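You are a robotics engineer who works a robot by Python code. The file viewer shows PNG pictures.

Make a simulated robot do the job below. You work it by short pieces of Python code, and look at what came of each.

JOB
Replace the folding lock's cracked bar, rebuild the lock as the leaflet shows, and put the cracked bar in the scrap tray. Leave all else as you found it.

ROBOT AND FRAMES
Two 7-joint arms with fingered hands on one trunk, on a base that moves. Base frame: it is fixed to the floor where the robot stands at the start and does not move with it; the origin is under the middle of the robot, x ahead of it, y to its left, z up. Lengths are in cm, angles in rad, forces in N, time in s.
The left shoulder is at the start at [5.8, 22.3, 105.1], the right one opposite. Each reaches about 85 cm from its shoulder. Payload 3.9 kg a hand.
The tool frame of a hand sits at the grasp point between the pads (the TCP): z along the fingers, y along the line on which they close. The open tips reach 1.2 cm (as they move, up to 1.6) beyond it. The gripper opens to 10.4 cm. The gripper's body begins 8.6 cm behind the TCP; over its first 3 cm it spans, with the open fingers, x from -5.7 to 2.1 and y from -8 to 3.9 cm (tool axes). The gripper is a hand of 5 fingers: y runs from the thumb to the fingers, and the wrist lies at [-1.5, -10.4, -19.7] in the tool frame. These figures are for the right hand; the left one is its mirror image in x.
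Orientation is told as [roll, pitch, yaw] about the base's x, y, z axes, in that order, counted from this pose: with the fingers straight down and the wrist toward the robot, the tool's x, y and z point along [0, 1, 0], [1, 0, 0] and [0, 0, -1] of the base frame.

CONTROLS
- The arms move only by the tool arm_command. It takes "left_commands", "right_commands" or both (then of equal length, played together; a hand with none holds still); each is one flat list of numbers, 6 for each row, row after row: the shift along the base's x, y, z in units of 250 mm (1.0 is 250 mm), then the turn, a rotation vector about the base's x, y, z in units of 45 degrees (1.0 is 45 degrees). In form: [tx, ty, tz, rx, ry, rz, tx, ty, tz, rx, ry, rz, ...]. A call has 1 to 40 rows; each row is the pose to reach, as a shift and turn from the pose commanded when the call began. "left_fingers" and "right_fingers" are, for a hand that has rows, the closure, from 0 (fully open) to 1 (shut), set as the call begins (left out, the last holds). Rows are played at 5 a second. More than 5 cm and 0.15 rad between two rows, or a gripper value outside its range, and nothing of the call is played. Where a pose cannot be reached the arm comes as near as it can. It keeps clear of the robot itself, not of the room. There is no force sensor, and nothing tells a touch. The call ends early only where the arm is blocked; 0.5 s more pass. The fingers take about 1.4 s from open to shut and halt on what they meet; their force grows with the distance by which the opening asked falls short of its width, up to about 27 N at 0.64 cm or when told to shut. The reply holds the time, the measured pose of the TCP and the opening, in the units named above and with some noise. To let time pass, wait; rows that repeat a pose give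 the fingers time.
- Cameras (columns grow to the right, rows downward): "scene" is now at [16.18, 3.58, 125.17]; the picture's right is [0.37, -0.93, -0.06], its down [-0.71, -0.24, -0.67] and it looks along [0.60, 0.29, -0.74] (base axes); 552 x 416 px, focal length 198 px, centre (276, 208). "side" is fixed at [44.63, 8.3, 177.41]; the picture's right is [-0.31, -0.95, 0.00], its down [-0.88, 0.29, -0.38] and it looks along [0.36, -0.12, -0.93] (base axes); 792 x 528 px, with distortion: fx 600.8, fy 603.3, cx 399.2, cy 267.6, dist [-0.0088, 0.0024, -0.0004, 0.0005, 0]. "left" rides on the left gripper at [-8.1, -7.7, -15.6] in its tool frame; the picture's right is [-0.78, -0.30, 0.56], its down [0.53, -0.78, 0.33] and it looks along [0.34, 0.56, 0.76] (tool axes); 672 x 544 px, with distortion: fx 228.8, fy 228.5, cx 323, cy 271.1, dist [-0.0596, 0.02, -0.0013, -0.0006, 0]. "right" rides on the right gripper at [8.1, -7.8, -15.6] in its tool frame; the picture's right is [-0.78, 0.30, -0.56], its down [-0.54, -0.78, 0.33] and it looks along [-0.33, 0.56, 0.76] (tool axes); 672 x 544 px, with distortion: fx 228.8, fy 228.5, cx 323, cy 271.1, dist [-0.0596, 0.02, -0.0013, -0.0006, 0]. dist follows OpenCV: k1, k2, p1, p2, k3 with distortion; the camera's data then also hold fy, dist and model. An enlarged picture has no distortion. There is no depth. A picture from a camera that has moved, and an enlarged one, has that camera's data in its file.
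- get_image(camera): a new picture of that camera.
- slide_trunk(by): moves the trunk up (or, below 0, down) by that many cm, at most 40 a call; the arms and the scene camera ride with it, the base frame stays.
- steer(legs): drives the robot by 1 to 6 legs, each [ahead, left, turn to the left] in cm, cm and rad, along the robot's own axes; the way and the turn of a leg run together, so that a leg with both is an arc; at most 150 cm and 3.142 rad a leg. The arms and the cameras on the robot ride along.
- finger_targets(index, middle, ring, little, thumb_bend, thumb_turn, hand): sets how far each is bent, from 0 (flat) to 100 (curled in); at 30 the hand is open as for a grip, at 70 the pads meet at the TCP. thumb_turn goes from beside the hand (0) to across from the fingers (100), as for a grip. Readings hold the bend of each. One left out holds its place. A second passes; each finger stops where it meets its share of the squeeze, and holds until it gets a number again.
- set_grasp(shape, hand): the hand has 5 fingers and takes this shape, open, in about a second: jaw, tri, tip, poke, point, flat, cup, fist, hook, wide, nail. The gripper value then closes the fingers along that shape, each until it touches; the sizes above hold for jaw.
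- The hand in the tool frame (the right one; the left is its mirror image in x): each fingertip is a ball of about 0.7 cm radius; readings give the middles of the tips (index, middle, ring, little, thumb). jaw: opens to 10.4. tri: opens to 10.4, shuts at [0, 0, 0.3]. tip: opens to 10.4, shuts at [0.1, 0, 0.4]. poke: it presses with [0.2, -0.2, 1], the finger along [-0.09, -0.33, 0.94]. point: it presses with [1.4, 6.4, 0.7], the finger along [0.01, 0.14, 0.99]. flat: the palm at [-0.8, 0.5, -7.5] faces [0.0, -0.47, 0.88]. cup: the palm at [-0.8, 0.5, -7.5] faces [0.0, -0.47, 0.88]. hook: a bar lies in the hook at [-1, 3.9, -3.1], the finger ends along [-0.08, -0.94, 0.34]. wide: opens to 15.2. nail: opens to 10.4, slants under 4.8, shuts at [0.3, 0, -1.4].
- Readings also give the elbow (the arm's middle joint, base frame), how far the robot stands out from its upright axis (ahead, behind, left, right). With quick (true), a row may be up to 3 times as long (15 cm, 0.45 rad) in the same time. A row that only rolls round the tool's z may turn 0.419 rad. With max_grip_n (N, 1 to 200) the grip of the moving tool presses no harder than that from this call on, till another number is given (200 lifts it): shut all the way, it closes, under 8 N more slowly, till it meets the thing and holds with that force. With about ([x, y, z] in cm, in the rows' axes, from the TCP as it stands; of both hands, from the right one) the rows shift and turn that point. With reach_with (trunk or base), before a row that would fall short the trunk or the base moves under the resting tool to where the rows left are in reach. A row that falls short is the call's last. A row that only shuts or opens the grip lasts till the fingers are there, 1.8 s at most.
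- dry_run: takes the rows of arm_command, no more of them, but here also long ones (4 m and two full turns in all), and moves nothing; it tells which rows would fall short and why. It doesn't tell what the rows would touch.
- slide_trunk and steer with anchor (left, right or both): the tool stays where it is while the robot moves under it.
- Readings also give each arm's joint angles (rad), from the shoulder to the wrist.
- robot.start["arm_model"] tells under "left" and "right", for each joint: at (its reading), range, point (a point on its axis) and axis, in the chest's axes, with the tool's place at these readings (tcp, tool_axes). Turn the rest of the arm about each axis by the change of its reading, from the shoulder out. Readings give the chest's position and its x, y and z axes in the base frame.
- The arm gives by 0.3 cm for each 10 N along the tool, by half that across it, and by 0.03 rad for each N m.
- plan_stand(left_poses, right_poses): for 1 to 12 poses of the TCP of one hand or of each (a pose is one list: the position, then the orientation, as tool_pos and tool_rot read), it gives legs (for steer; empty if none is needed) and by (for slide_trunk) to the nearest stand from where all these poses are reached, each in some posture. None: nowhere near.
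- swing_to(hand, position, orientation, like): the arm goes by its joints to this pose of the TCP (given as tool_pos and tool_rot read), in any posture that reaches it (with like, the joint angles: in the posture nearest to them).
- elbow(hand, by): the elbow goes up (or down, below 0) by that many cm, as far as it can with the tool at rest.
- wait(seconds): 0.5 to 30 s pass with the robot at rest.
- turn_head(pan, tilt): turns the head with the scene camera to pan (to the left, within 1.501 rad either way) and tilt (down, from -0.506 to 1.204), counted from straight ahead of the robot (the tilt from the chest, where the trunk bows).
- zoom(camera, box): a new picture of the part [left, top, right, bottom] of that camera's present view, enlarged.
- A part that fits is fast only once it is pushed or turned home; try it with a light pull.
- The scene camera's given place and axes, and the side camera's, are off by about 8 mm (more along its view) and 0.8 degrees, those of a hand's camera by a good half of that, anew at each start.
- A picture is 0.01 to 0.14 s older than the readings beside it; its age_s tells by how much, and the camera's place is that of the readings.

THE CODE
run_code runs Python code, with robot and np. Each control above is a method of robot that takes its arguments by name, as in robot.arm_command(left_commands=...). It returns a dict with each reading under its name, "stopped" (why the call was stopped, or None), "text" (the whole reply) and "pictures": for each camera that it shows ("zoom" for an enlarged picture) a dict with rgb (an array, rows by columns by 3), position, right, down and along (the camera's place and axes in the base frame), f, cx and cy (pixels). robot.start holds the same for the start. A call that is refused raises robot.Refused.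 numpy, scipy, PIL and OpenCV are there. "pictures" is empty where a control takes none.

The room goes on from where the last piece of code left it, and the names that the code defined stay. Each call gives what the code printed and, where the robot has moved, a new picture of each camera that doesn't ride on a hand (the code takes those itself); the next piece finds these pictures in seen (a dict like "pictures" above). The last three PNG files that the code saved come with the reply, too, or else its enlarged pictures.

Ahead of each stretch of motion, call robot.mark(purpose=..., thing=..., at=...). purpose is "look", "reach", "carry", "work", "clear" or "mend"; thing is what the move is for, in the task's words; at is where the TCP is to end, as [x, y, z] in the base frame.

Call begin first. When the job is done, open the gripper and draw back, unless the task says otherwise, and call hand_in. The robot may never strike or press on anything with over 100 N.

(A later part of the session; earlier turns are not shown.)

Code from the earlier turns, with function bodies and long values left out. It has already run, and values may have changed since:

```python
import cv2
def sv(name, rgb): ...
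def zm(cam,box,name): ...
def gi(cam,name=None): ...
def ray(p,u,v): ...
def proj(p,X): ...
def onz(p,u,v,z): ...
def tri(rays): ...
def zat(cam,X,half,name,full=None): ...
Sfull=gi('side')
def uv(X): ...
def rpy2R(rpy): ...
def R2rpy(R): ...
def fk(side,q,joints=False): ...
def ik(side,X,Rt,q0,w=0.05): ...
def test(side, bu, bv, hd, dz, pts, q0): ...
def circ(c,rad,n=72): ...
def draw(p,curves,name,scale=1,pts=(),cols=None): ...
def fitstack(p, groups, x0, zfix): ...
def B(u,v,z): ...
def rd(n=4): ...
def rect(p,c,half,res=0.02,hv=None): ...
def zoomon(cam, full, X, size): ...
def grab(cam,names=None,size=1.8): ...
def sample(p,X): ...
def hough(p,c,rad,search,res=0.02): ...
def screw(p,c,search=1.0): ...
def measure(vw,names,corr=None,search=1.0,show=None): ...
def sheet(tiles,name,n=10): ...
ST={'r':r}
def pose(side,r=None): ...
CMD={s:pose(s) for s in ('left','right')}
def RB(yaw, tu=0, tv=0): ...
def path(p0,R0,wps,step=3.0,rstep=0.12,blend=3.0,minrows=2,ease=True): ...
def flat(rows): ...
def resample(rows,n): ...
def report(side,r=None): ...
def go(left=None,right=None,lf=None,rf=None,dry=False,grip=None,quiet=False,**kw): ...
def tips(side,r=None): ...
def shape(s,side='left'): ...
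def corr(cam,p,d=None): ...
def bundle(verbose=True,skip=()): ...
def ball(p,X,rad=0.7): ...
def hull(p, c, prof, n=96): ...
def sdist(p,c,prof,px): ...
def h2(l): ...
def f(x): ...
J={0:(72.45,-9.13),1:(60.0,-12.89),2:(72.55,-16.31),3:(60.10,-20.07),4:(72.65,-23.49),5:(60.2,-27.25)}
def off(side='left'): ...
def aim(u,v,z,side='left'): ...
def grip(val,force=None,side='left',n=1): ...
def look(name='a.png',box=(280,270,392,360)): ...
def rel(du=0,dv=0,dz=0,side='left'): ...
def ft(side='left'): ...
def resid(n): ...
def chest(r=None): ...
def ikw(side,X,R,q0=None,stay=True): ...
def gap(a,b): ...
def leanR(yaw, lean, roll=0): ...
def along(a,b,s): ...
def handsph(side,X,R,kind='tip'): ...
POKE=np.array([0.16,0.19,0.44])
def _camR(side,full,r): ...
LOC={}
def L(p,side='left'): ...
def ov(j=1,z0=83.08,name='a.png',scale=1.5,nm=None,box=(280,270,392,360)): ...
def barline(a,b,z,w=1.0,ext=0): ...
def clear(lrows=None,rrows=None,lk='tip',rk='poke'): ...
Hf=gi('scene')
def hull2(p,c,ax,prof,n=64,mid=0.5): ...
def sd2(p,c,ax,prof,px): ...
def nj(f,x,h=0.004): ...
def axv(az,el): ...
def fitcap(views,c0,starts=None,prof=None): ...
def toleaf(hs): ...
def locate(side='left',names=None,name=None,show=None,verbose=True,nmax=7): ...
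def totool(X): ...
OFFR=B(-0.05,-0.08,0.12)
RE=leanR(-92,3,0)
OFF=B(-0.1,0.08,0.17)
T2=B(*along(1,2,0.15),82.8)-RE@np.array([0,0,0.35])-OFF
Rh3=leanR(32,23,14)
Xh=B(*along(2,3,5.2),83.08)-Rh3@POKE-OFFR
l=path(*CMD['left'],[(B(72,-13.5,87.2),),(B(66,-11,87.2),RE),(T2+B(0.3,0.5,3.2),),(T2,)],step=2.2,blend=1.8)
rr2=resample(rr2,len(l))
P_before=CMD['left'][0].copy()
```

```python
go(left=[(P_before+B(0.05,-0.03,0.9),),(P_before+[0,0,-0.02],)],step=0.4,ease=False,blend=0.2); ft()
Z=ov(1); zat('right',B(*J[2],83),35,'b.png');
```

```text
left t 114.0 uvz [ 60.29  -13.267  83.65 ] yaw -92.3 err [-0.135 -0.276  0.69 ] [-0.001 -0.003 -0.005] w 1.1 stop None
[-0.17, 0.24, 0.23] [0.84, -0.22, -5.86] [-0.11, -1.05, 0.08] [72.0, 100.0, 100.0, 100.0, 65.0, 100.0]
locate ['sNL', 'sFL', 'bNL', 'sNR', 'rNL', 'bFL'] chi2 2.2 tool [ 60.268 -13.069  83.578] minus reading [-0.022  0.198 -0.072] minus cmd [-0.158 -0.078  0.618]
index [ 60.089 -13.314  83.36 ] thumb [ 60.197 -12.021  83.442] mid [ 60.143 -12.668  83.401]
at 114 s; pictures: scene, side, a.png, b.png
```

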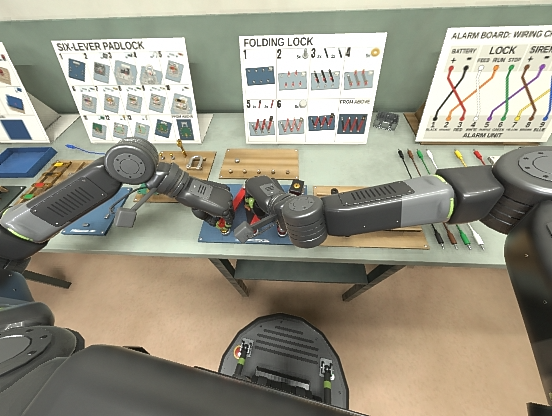

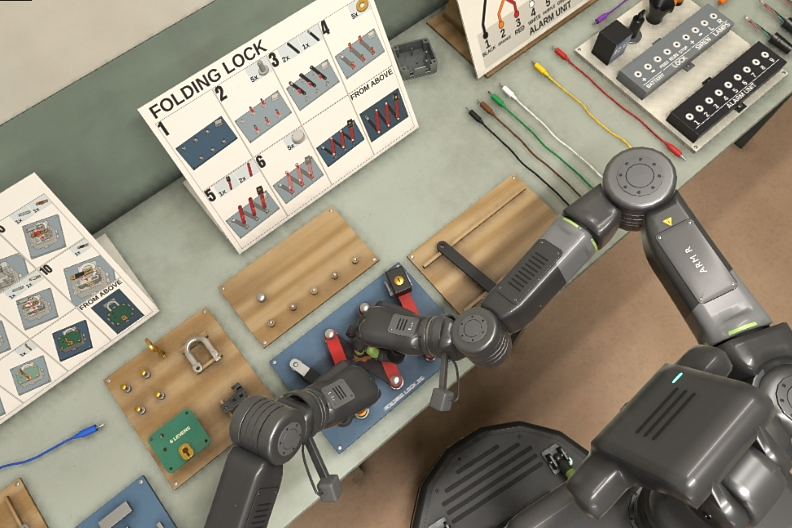

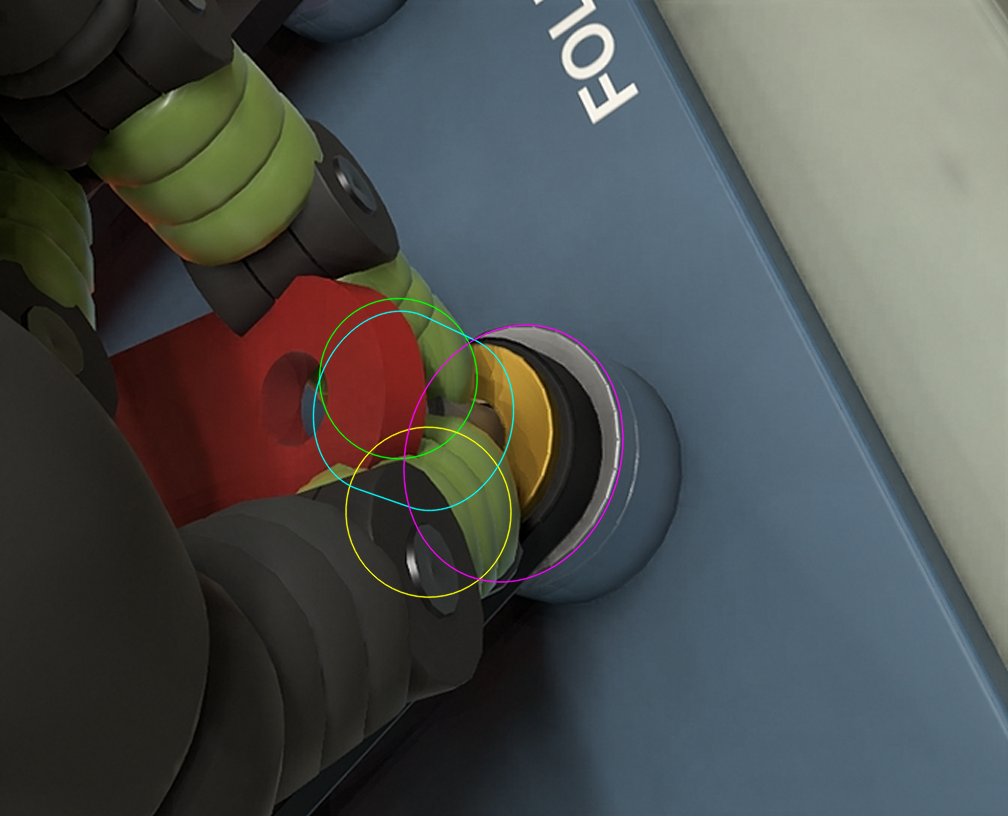

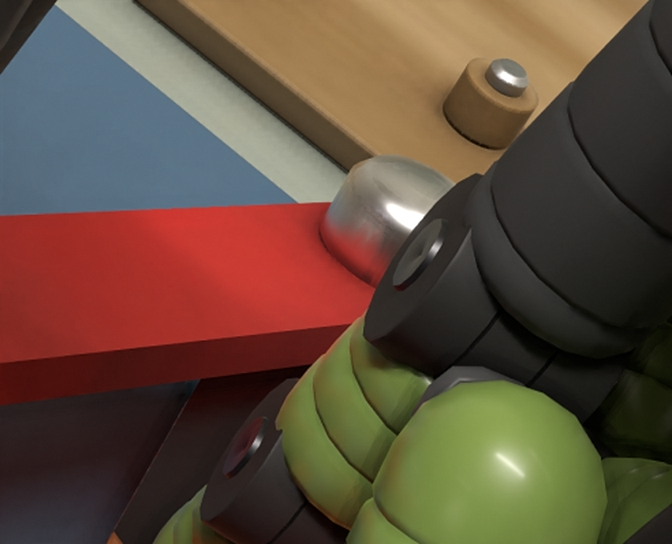

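```python
Z=look('a.png',box=(295,285,385,358)); Hf=gi('scene'); Zh=zat('scene',B(60.5,-13,84),24,'b.png',Hf); Zr=zat('right',B(60.5,-13,84),50,'c.png')
sv('b.png',cv2.resize(Zh['rgb'],None,fx=1.5,fy=1.5,interpolation=cv2.INTER_CUBIC))
```

```text
at 114 s; pictures: a.png, c.png, b.png
```

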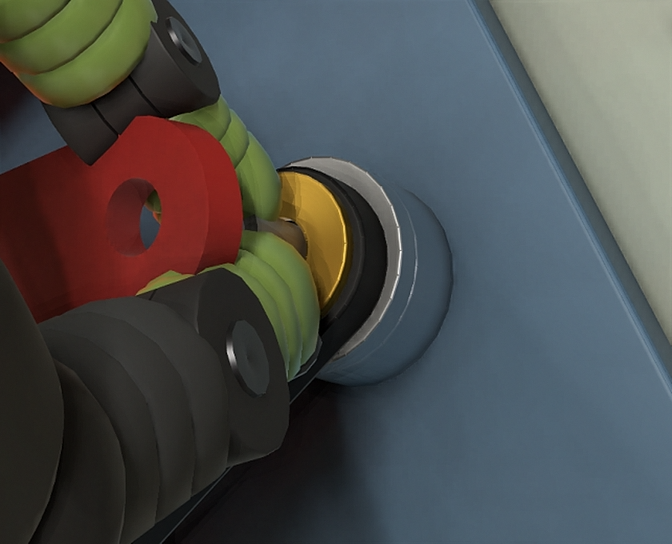

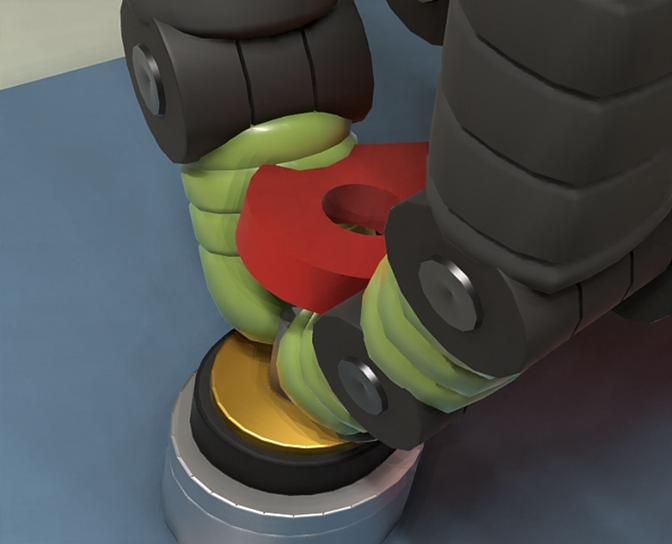

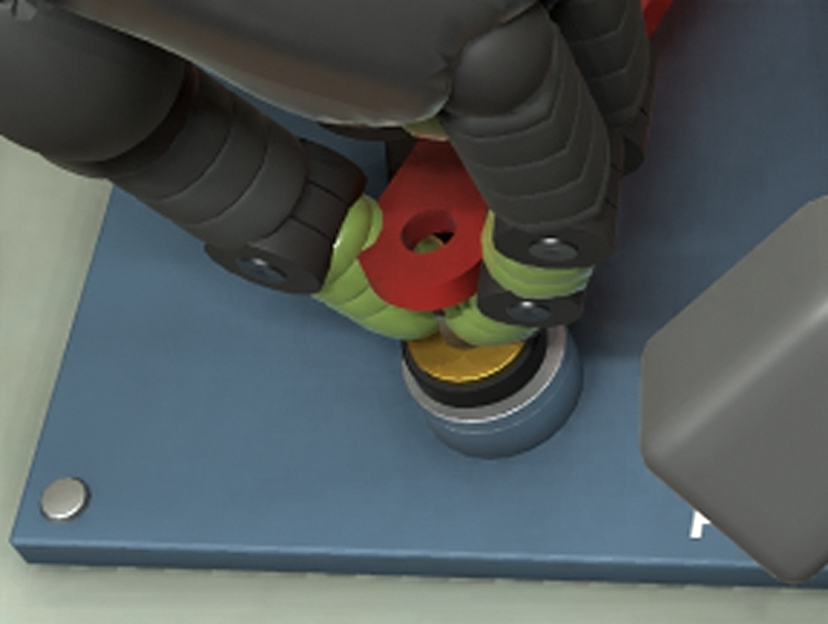

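```python
X,e=tri([ray(L(Z),133,216),ray(corr('scene',Zh),428/1.5,232/1.5)]); print('hole',uv(X),e)
p=corr('scene',Zh); print('washer by head',uv(onz(p,468/1.5,382/1.5,82.58)))
draw(p,[circ(X,0.42),circ(B(*J[1],82.58),0.85),circ(B(*J[1],81.88),1.19)],'b.png',1.5)
p=L(Z); draw(p,[circ(X,0.42),circ(B(*J[1],82.58),0.85),circ(B(*J[1],81.88),1.19)],'a.png',1.3)
```

```text
hole [ 60.264 -12.799  84.897] [0.011584773926560564, 0.011584773926550301]
washer by head [ 59.125 -13.02   82.58 ]
at 114 s; pictures: b.png, a.png
```

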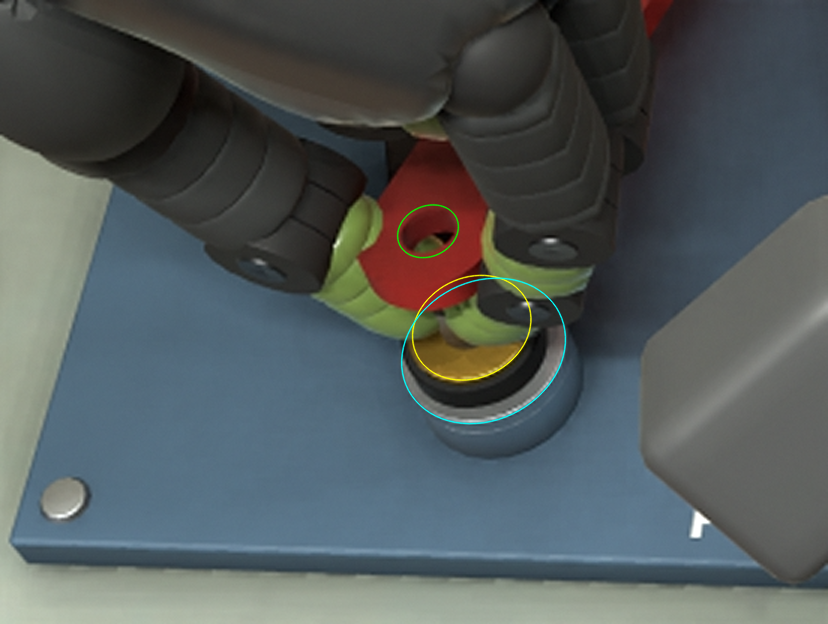

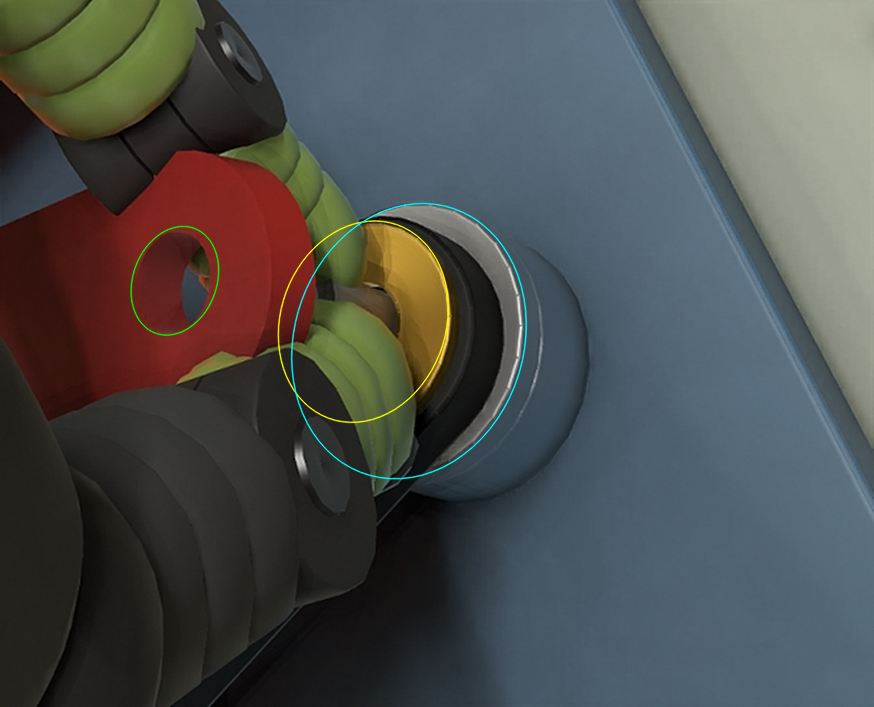

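```python
robot.mark(purpose="mend", thing="red bar", at=[float(x) for x in B(*J[1],83.5)])
go(left=[(rel(0,-0.12,0.33),)],minrows=2)
grip(0.82,n=1)
Z=ov(1); zat('right',B(*J[2],83),35,'b.png');
```

```text
left t 114.9 uvz [ 60.499 -13.197  83.63 ] yaw -92.0 err [ 0.073 -0.086  0.34 ] [ 0.003 -0.002 -0.001] w 0.89 stop None
left t 116.4 uvz [ 60.309 -13.189  83.61 ] yaw -92.2 err [-0.116 -0.078  0.32 ] [ 0.004 -0.001 -0.004] w 1.79 stop None
[-0.21, 0.94, 0.11] [0.84, -0.22, -5.86] [0.0, -1.23, -0.03] [70.0, 100.0, 100.0, 100.0, 62.0, 100.0]
locate ['sNL', 'sFL', 'bNL', 'sNR', 'bFL'] chi2 4.6 tool [ 60.288 -13.068  83.5  ] minus reading [-0.021  0.121 -0.11 ] minus cmd [-0.137  0.043  0.21 ]
index [ 60.043 -14.004  83.436] thumb [ 60.334 -11.839  83.469] mid [ 60.189 -12.921  83.452]
at 116 s; pictures: scene, side, a.png, b.png
```

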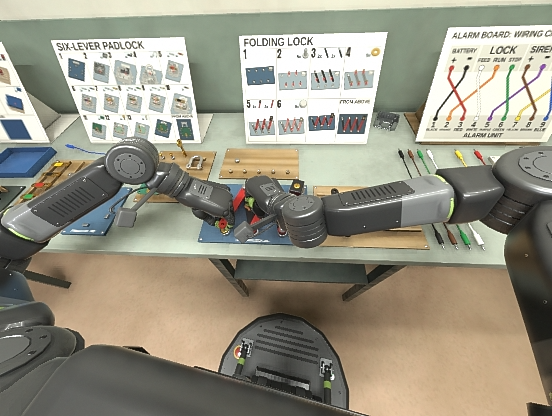

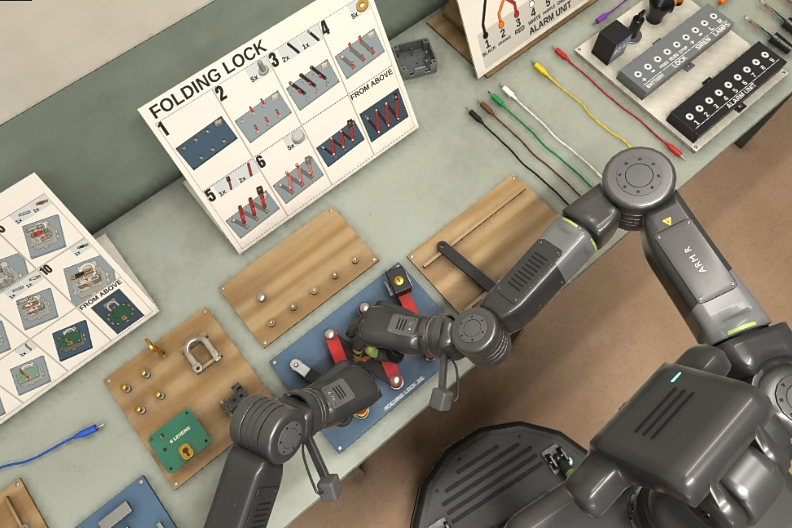

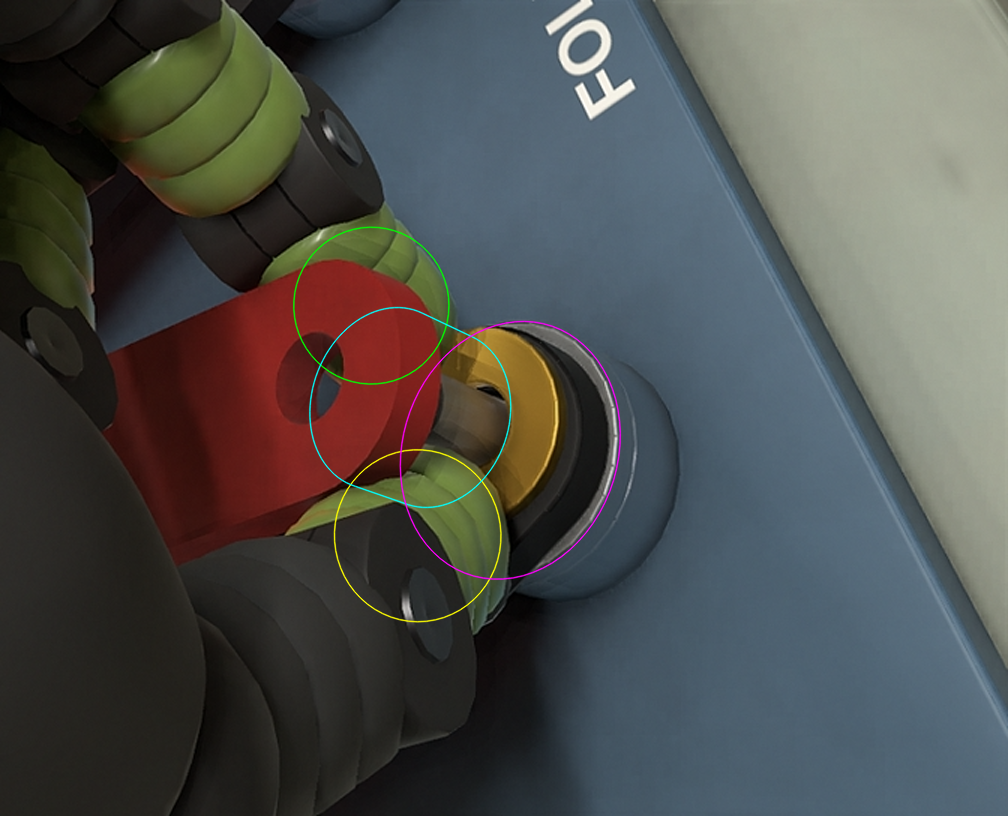

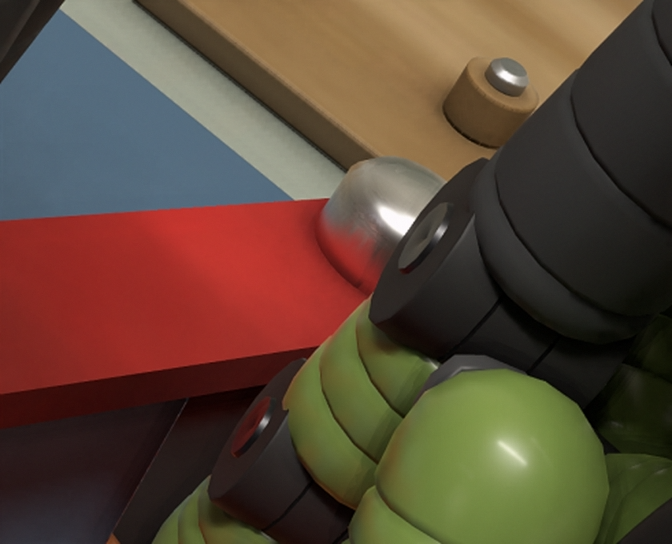

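```python
Zh=zat('scene',B(60.5,-13,84),24,'b.png',Hf)
def holefit(p,c,rad=0.4,search=0.5):
    return hough(p,np.array(c,float),rad,search,res=0.01)
for z in (84.2,84.4,84.6): print(z,uv(onz(L(Z),310/1.5,377/1.5,z)),uv(holefit(corr('scene',Zh),B(60.15,-12.9,z))))
```

```text
84.2 [ 60.441 -13.261  84.2  ] [ 60.44 -12.78  84.2 ]
84.4 [ 60.328 -13.137  84.4  ] [ 60.34 -12.86  84.4 ]
84.6 [ 60.215 -13.013  84.6  ] [ 60.23 -12.93  84.6 ]
at 116 s; pictures: b.png
```

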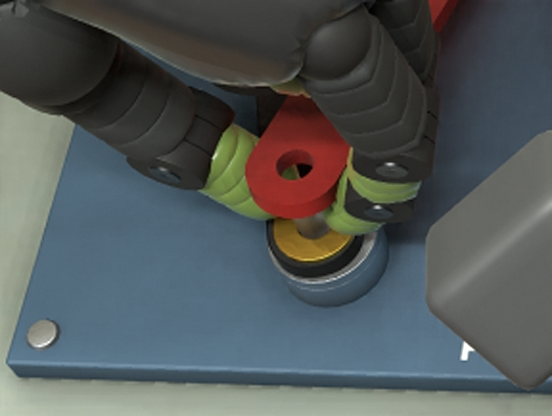

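```python
grip(0.68,n=1)
Z=ov(1); zat('right',B(*J[2],83),35,'b.png');
```

```text
left t 117.5 uvz [ 60.331 -13.187  83.63 ] yaw -92.2 err [-0.094 -0.076  0.34 ] [ 0.004 -0.001 -0.004] w 3.28 stop None
[0.01, 2.38, 0.38] [0.91, -0.33, -4.8] [0.02, -2.53, 0.36] [56.0, 93.0, 95.0, 96.0, 57.0, 100.0]
locate ['sNL', 'sFL', 'bNL', 'sNR', 'rNL', 'bFL'] chi2 4.4 tool [ 60.309 -13.08   83.511] minus reading [-0.022  0.107 -0.119] minus cmd [-0.116  0.031  0.222]
index [ 60.229 -15.475  83.25 ] thumb [ 60.425 -10.573  83.026] mid [ 60.327 -13.024  83.138]
at 118 s; pictures: scene, side, a.png, b.png
```

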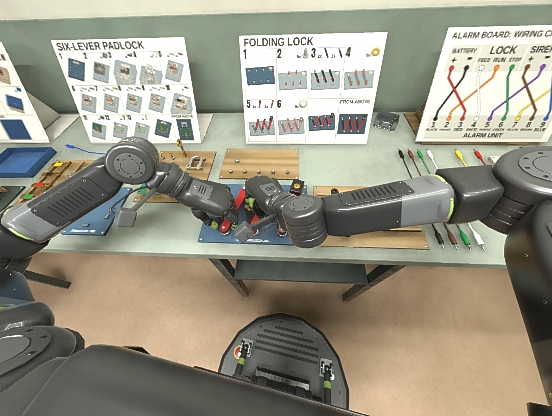

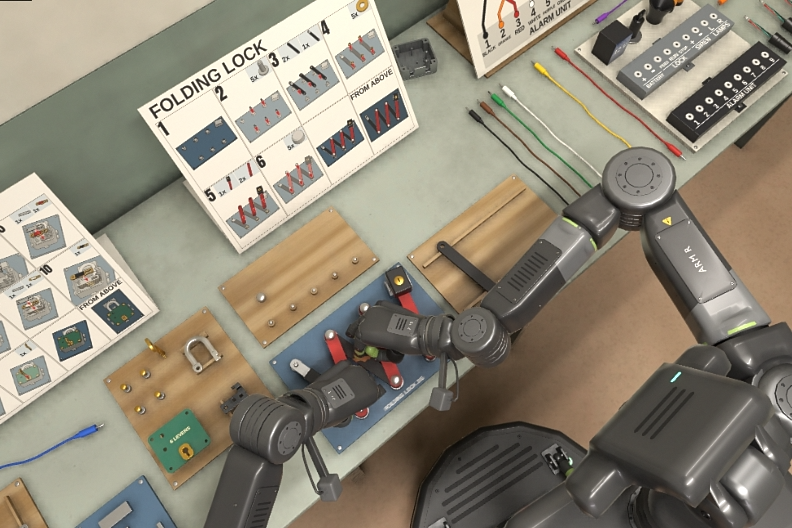

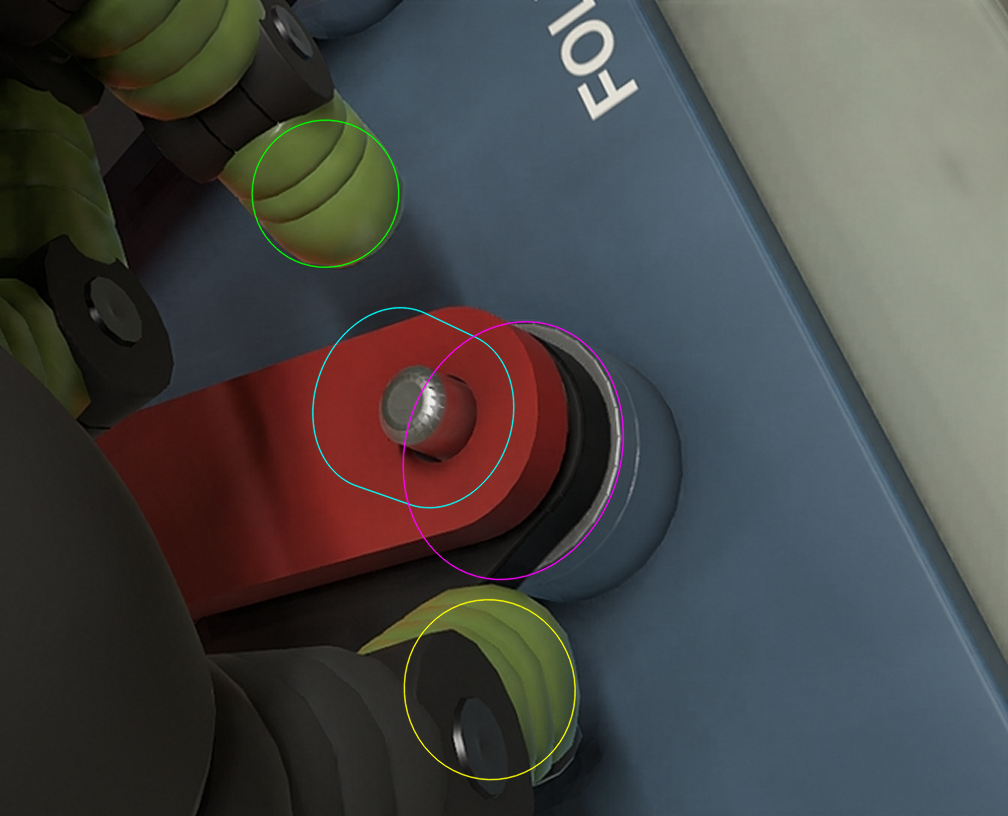

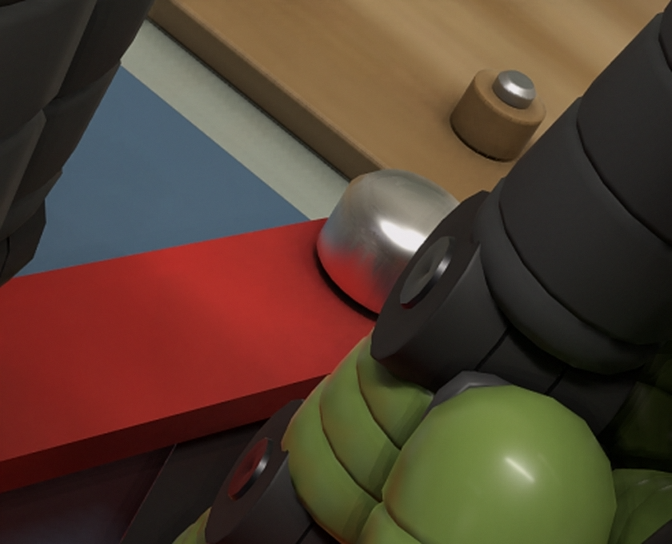

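```python
RC=leanR(-96,3,0); PIN=np.array([0.0,-0.05,0.35]); OFF=B(-0.17,0.08,0.2)
T2=B(*J[2],83.86)-RC@PIN-OFF
RPARK=(B(48,-48,92),leanR(32,12,8))
robot.mark(purpose="reach", thing="cap", at=[float(x) for x in T2])
l=path(*CMD['left'],[(rel(0,0.5,3.8),),(B(66,-12.5,87.5),RC),(T2+B(-0.5,0.2,3),),(T2,)],step=2.0,blend=1.8)
rr2=path(*CMD['right'],[(rel(0,-1,5.5,'right'),),(B(62,-30,92),),RPARK],step=3.8)
print(len(l),len(rr2),clear(l,rr2)); go(left=l,right=rr2,dry=True)
go(left=l,right=rr2,lf=0.73); ft()
Z=ov(2,z0=83.2); print(uv(ST['r']['right_elbow']),ST['r']['right_joint angles'])
```

```text
12 13 [2.0, 2.5, 3.8, 6.6, 9.1, 12.3, 15.7, 19.0, 22.5, 26.2, 30.0, 32.8, 33.9]
13 rows: right hand would fall short: row 7, 8, 9, 10, 11, 12, 13 (row 7: joint 4 at its end (1 is at the shoulder); short by 1.2 cm and 0.0 rad; the last pose is in reach with the trunk moved by -15.0 cm; with reach_with the robot looks for a place from which the rows are in reach)
left fingertips at the last pose, as now bent (base frame): [[74.3, 8.3, 83.9], [74.4, 11.5, 89.0], [75.9, 12.3, 89.7], [76.9, 12.7, 90.4], [73.1, 13.1, 83.8]]
right fingertips at the last pose, as now bent (base frame): [[61.7, -27.6, 91.7], [62.4, -29.7, 96.4], [63.4, -31.1, 96.8], [64.3, -32.1, 97.3], [61.2, -28.7, 96.0]]
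left t 119.4 uvz [ 67.254 -13.123  87.66 ] yaw -95.9 err [-5.463  3.298  3.648] [-0.001  0.005  0.002] w 2.9 stop None
right t 119.4 uvz [ 59.972 -32.597  91.84 ] yaw 26.8 err [11.972 15.403 -0.16 ] [ 0.184 -0.024 -0.032] w 0.0 stop None
[0.02, 2.11, 0.45] [0.87, -0.41, -4.65] [0.0, -2.21, 0.3] [59.0, 93.0, 95.0, 96.0, 58.0, 100.0]
locate ['sNL', 'sFL', 'bNL', 'sNR', 'bFL', 'rNL'] chi2 3.9 tool [ 67.151 -13.146  87.6  ] minus reading [-0.103 -0.023 -0.06 ] minus cmd [-5.566  3.275  3.587]
index [ 66.953 -15.267  87.255] thumb [ 67.371 -10.965  87.19 ] mid [ 67.162 -13.116  87.222]
[ 46.552 -75.508 111.59 ] [2.019, 0.757, -1.831, 2.512, -2.541, 0.88, -1.491]
at 119 s; pictures: scene, side, a.png
```

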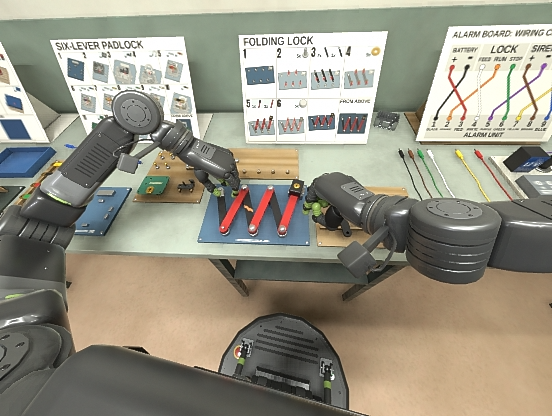

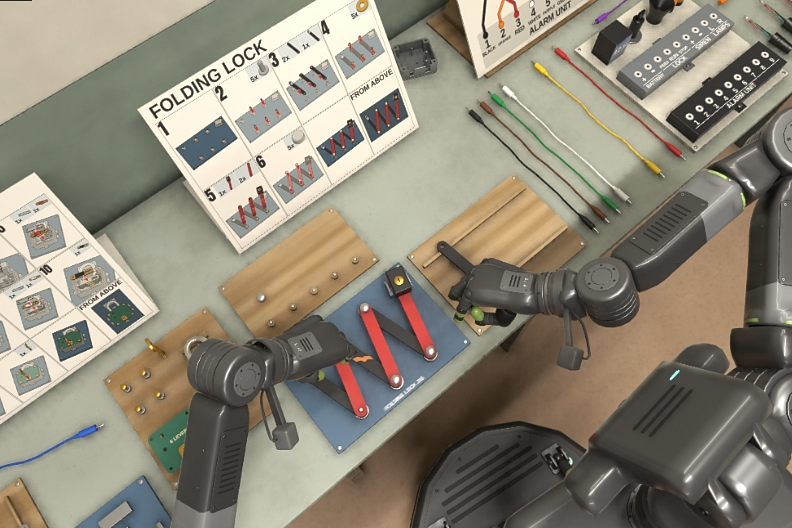

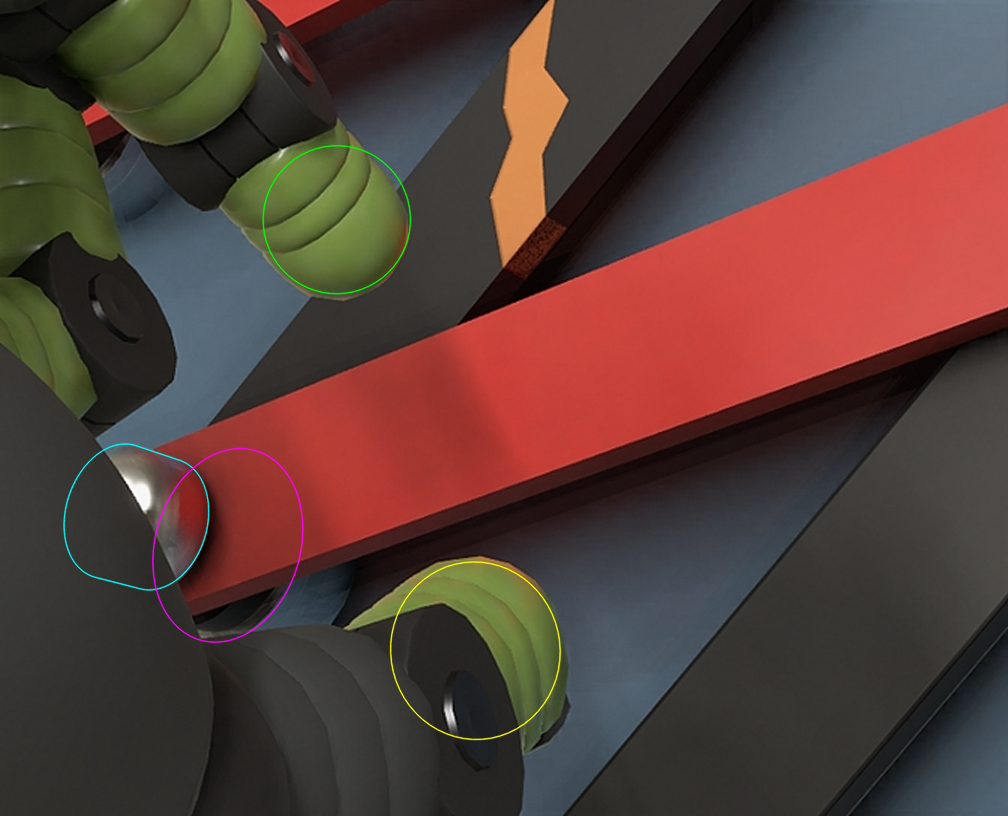

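```python
_go=go
def go(left=None,right=None,dry=False,**kw):
    pk={k:v for k,v in kw.items() if k in('step','rstep','blend','minrows','ease')}
    rows={s:(w if isinstance(w,np.ndarray) else path(*CMD[s],w,**pk)) for s,w in (('left',left),('right',right)) if w is not None}
    n=max(len(x) for x in rows.values()); rows={s:(x if len(x)==n else resample(x,n)) for s,x in rows.items()}
    if dry or max(np.abs(x[:,:3]).max()+20*np.abs(x[:,3:]).max() for x in rows.values())>2.5:
        t=robot.dry_run(**{s+'_commands':flat(x) for s,x in rows.items()})['text']
        if dry: print(n,'rows:',t.split('\n')[0]); return
        if 'every row is in reach' not in t: raise RuntimeError(t)
    return _go(**rows,**{k:v for k,v in kw.items() if k not in pk})
CMD['left']=(LOC['left_tool'][0]-B(-0.15,0.08,0.18),pose('left')[1]); CMD['right']=pose('right')
RPARK=(B(66,-68,96),leanR(-10,5,0))
l=path(*CMD['left'],[(T2+B(-0.5,0.2,3),RC),(T2,)],step=1.8,blend=1.8)
rr2=path(*CMD['right'],[(B(65,-42,94),leanR(15,12,8)),RPARK],step=4.0)
print(len(l),len(rr2)); go(left=l,right=rr2)
Z=ov(2,z0=83.2); print(uv(ST['r']['right_elbow']),ST['r']['right_joint angles'])
```

```text
7 12
left t 122.9 uvz [ 72.555 -16.615  84.14 ] yaw -95.9 err [-0.162 -0.193  0.128] [ 0.005 -0.004  0.002] w 2.9 stop None
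right t 122.9 uvz [ 65.887 -67.805  95.99 ] yaw -9.8 err [-0.113  0.195 -0.01 ] [0.002 0.002 0.003] w 0.0 stop None
locate ['sFL', 'bNL', 'bFL', 'sNR', 'rNL'] chi2 2.2 tool [ 72.518 -16.498  84.086] minus reading [-0.037  0.117 -0.054] minus cmd [-0.199 -0.077  0.074]
index [ 72.319 -18.619  83.742] thumb [ 72.747 -14.318  83.676] mid [ 72.533 -16.468  83.709]
[ 28.213 -83.464 110.54 ] [2.398, 1.34, -1.97, 2.122, -1.855, 1.199, -2.276]
at 123 s; pictures: scene, side, a.png
```

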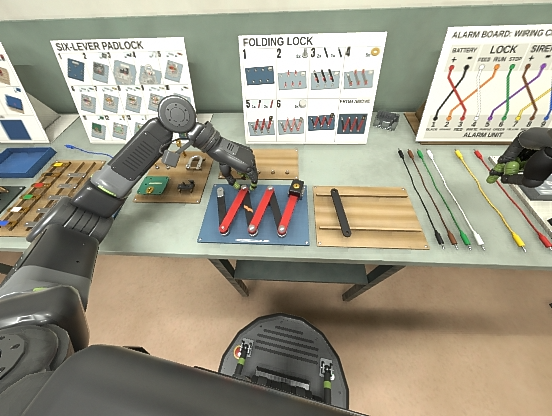

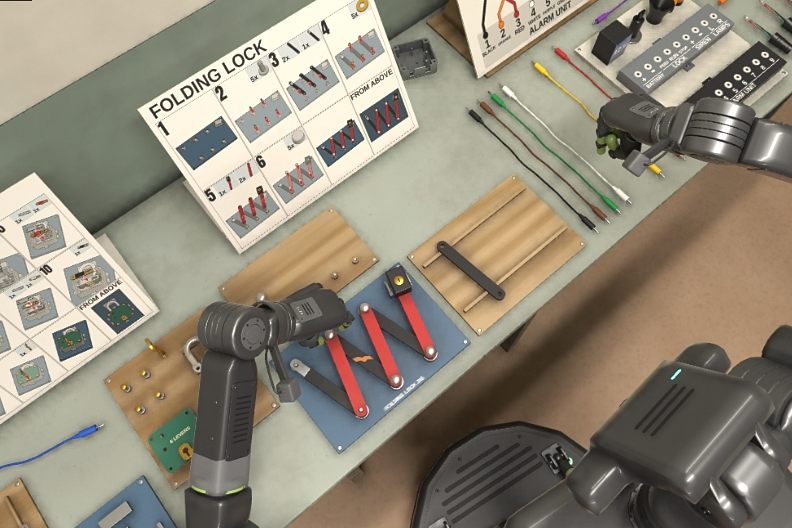

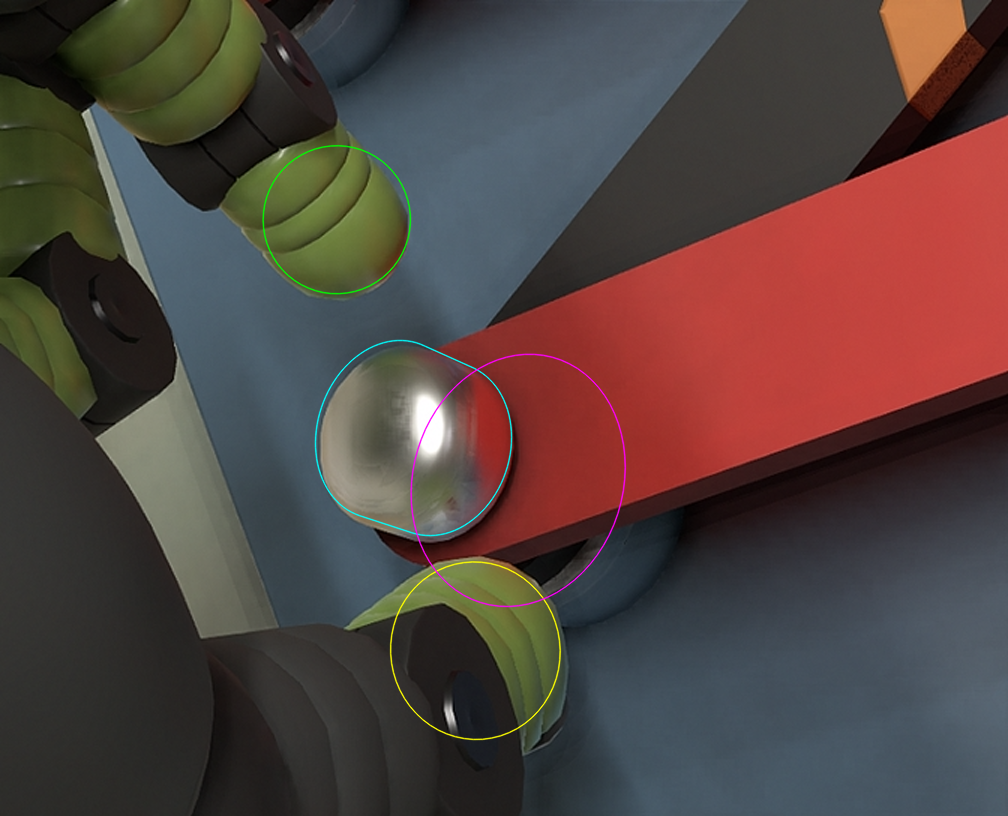

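```python
go(left=[(rel(0.04,0.18,0.05),)],lf=0.88,grip=3,minrows=5,ease=False); ft()
robot.mark(purpose="carry", thing="cap", at=[float(x) for x in B(86,-16.5,81.7)])
go(left=[(rel(0,0,1.5),)],step=0.5,ease=False); ft()
Z=ov(2,z0=84.65); Hf=gi('scene'); Zh=zat('scene',B(*J[2],84.5),22,'b.png',Hf)
```

```text
left t 124.7 uvz [ 72.496 -16.378  84.16 ] yaw -95.9 err [-0.261 -0.137  0.098] [ 0.005 -0.004  0.002] w 1.48 stop None
[-0.1, 1.03, 0.35] [0.9, -0.43, -5.36] [-0.02, -1.42, 0.28] [69.0, 97.0, 99.0, 100.0, 64.0, 100.0]
left t 126.0 uvz [ 72.497 -16.346  85.69 ] yaw -95.8 err [-0.259 -0.105  0.128] [ 0.005 -0.004  0.003] w 1.36 stop None
[-0.13, 1.12, 0.27] [0.9, -0.43, -4.79] [-0.1, -1.36, 0.27] [67.0, 94.0, 96.0, 96.0, 65.0, 100.0]
locate ['sNL', 'sFL', 'bNL', 'bFL', 'sNR', 'rNL'] chi2 3.4 tool [ 72.455 -16.208  85.701] minus reading [-0.043  0.138  0.011] minus cmd [-0.302  0.033  0.139]
index [ 72.21  -17.321  85.485] thumb [ 72.495 -14.86   85.365] mid [ 72.352 -16.091  85.425]
at 126 s; pictures: scene, side, a.png, b.png
```

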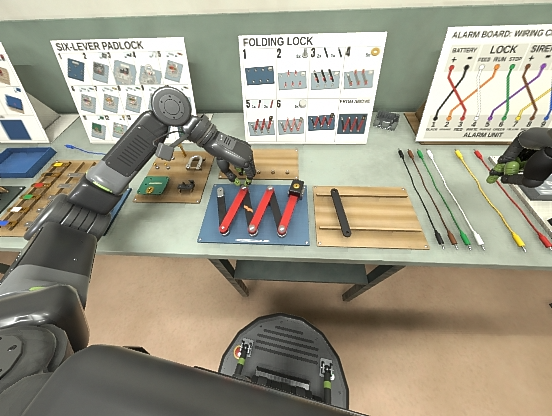

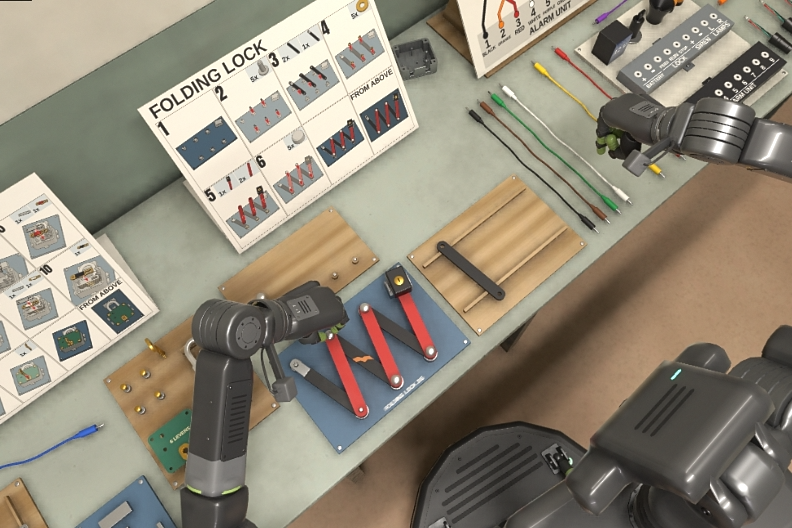

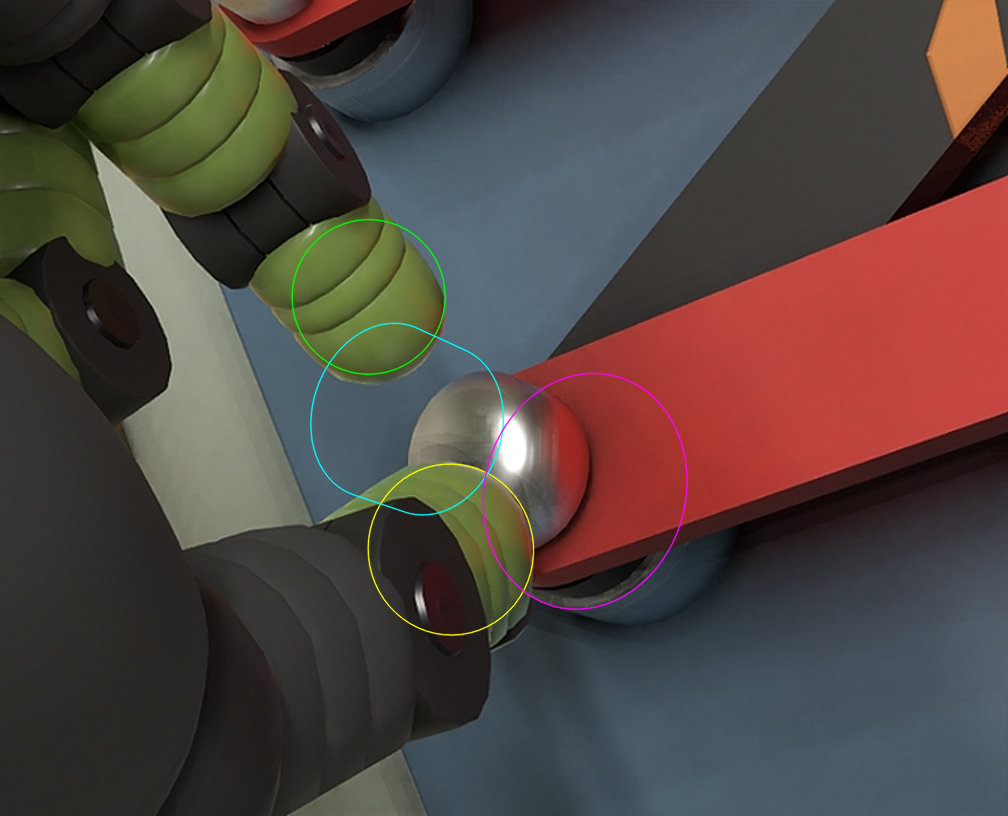

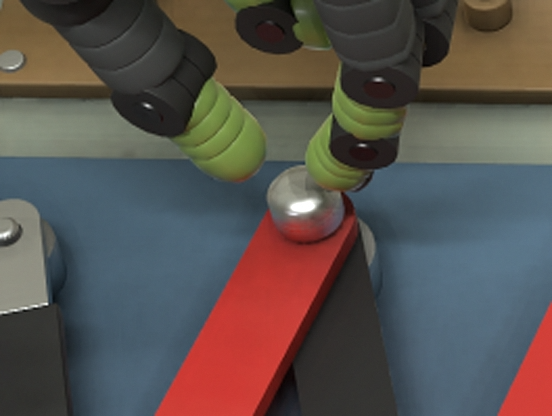

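```python
import inspect
Z=ov(2,83.17,'a.png',1.5,box=(270,260,410,380))
Hf=gi('scene'); zat('scene',B(*J[2],83.3),14,'b.png',Hf)
Sfull=gi('side'); zat('side',B(70,-20,82),110,'c.png',Sfull)
```

```text
locate ['sNL', 'sFL', 'bNL', 'bFL', 'sNR', 'rNL'] chi2 3.4 tool [ 72.455 -16.209  85.7  ] minus reading [-0.043  0.138  0.01 ] minus cmd [-0.302  0.033  0.138]
index [ 72.21  -17.321  85.484] thumb [ 72.495 -14.86   85.364] mid [ 72.352 -16.091  85.424]
at 126 s; pictures: a.png, b.png, c.png
```

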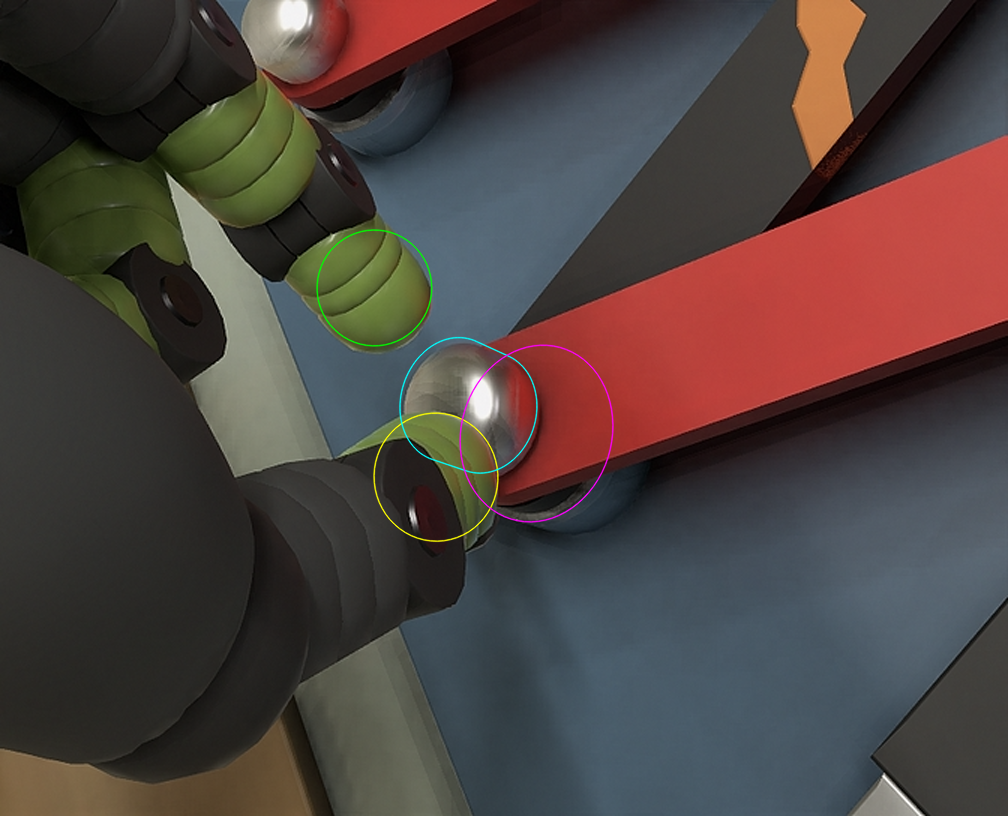

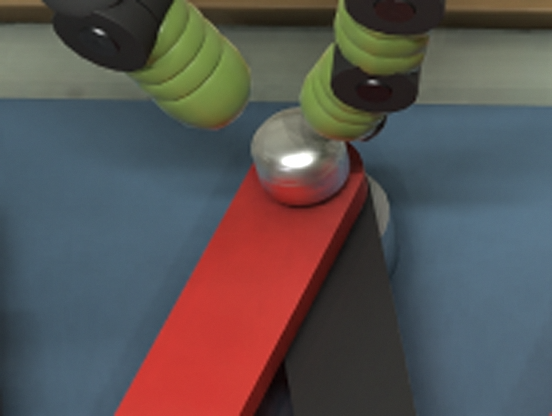

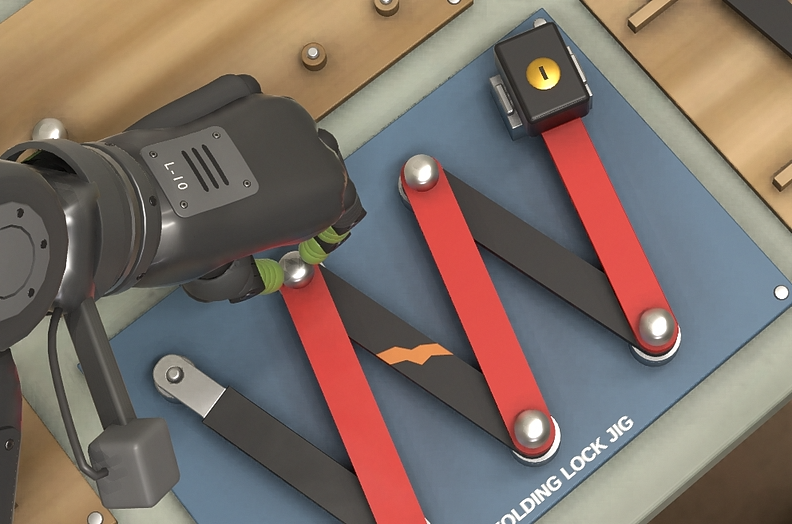

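```python
tg=rel(0.2,-0.17,-1.72)
robot.mark(purpose='mend',thing='cap of joint 2',at=[float(x) for x in tg])
r=go(left=[(rel(0.2,-0.17,-0.3),RC),(tg,RC)],lf=0.73,grip=5,minrows=4)
report('left'); ft()
Z=ov(2,83.17,'a.png',1.5,box=(270,260,410,380))
Hf=gi('scene'); zat('scene',B(*J[2],83.3),14,'b.png',Hf)
```

```text
left t 127.2 uvz [ 72.686 -16.301  83.82 ] yaw -95.9 err [-0.271  0.11  -0.022] [ 0.005 -0.004  0.002] w 2.91 stop None
left t 127.2 uvz [ 72.686 -16.301  83.82 ] yaw -95.9 err [-0.271  0.11  -0.022] [ 0.005 -0.004  0.002] w 2.91 stop None
[0.02, 2.19, 0.39] [0.85, -0.38, -4.67] [0.02, -2.21, 0.35] [59.0, 93.0, 95.0, 96.0, 60.0, 100.0]
locate ['sFL', 'bNL', 'bFL', 'sNR', 'rNL'] chi2 1.3 tool [ 72.665 -16.311  83.862] minus reading [-0.021 -0.01   0.042] minus cmd [-0.291  0.1    0.02 ]
index [ 72.459 -18.508  83.578] thumb [ 72.913 -14.135  83.405] mid [ 72.686 -16.321  83.492]
at 127 s; pictures: scene, side, a.png, b.png
```

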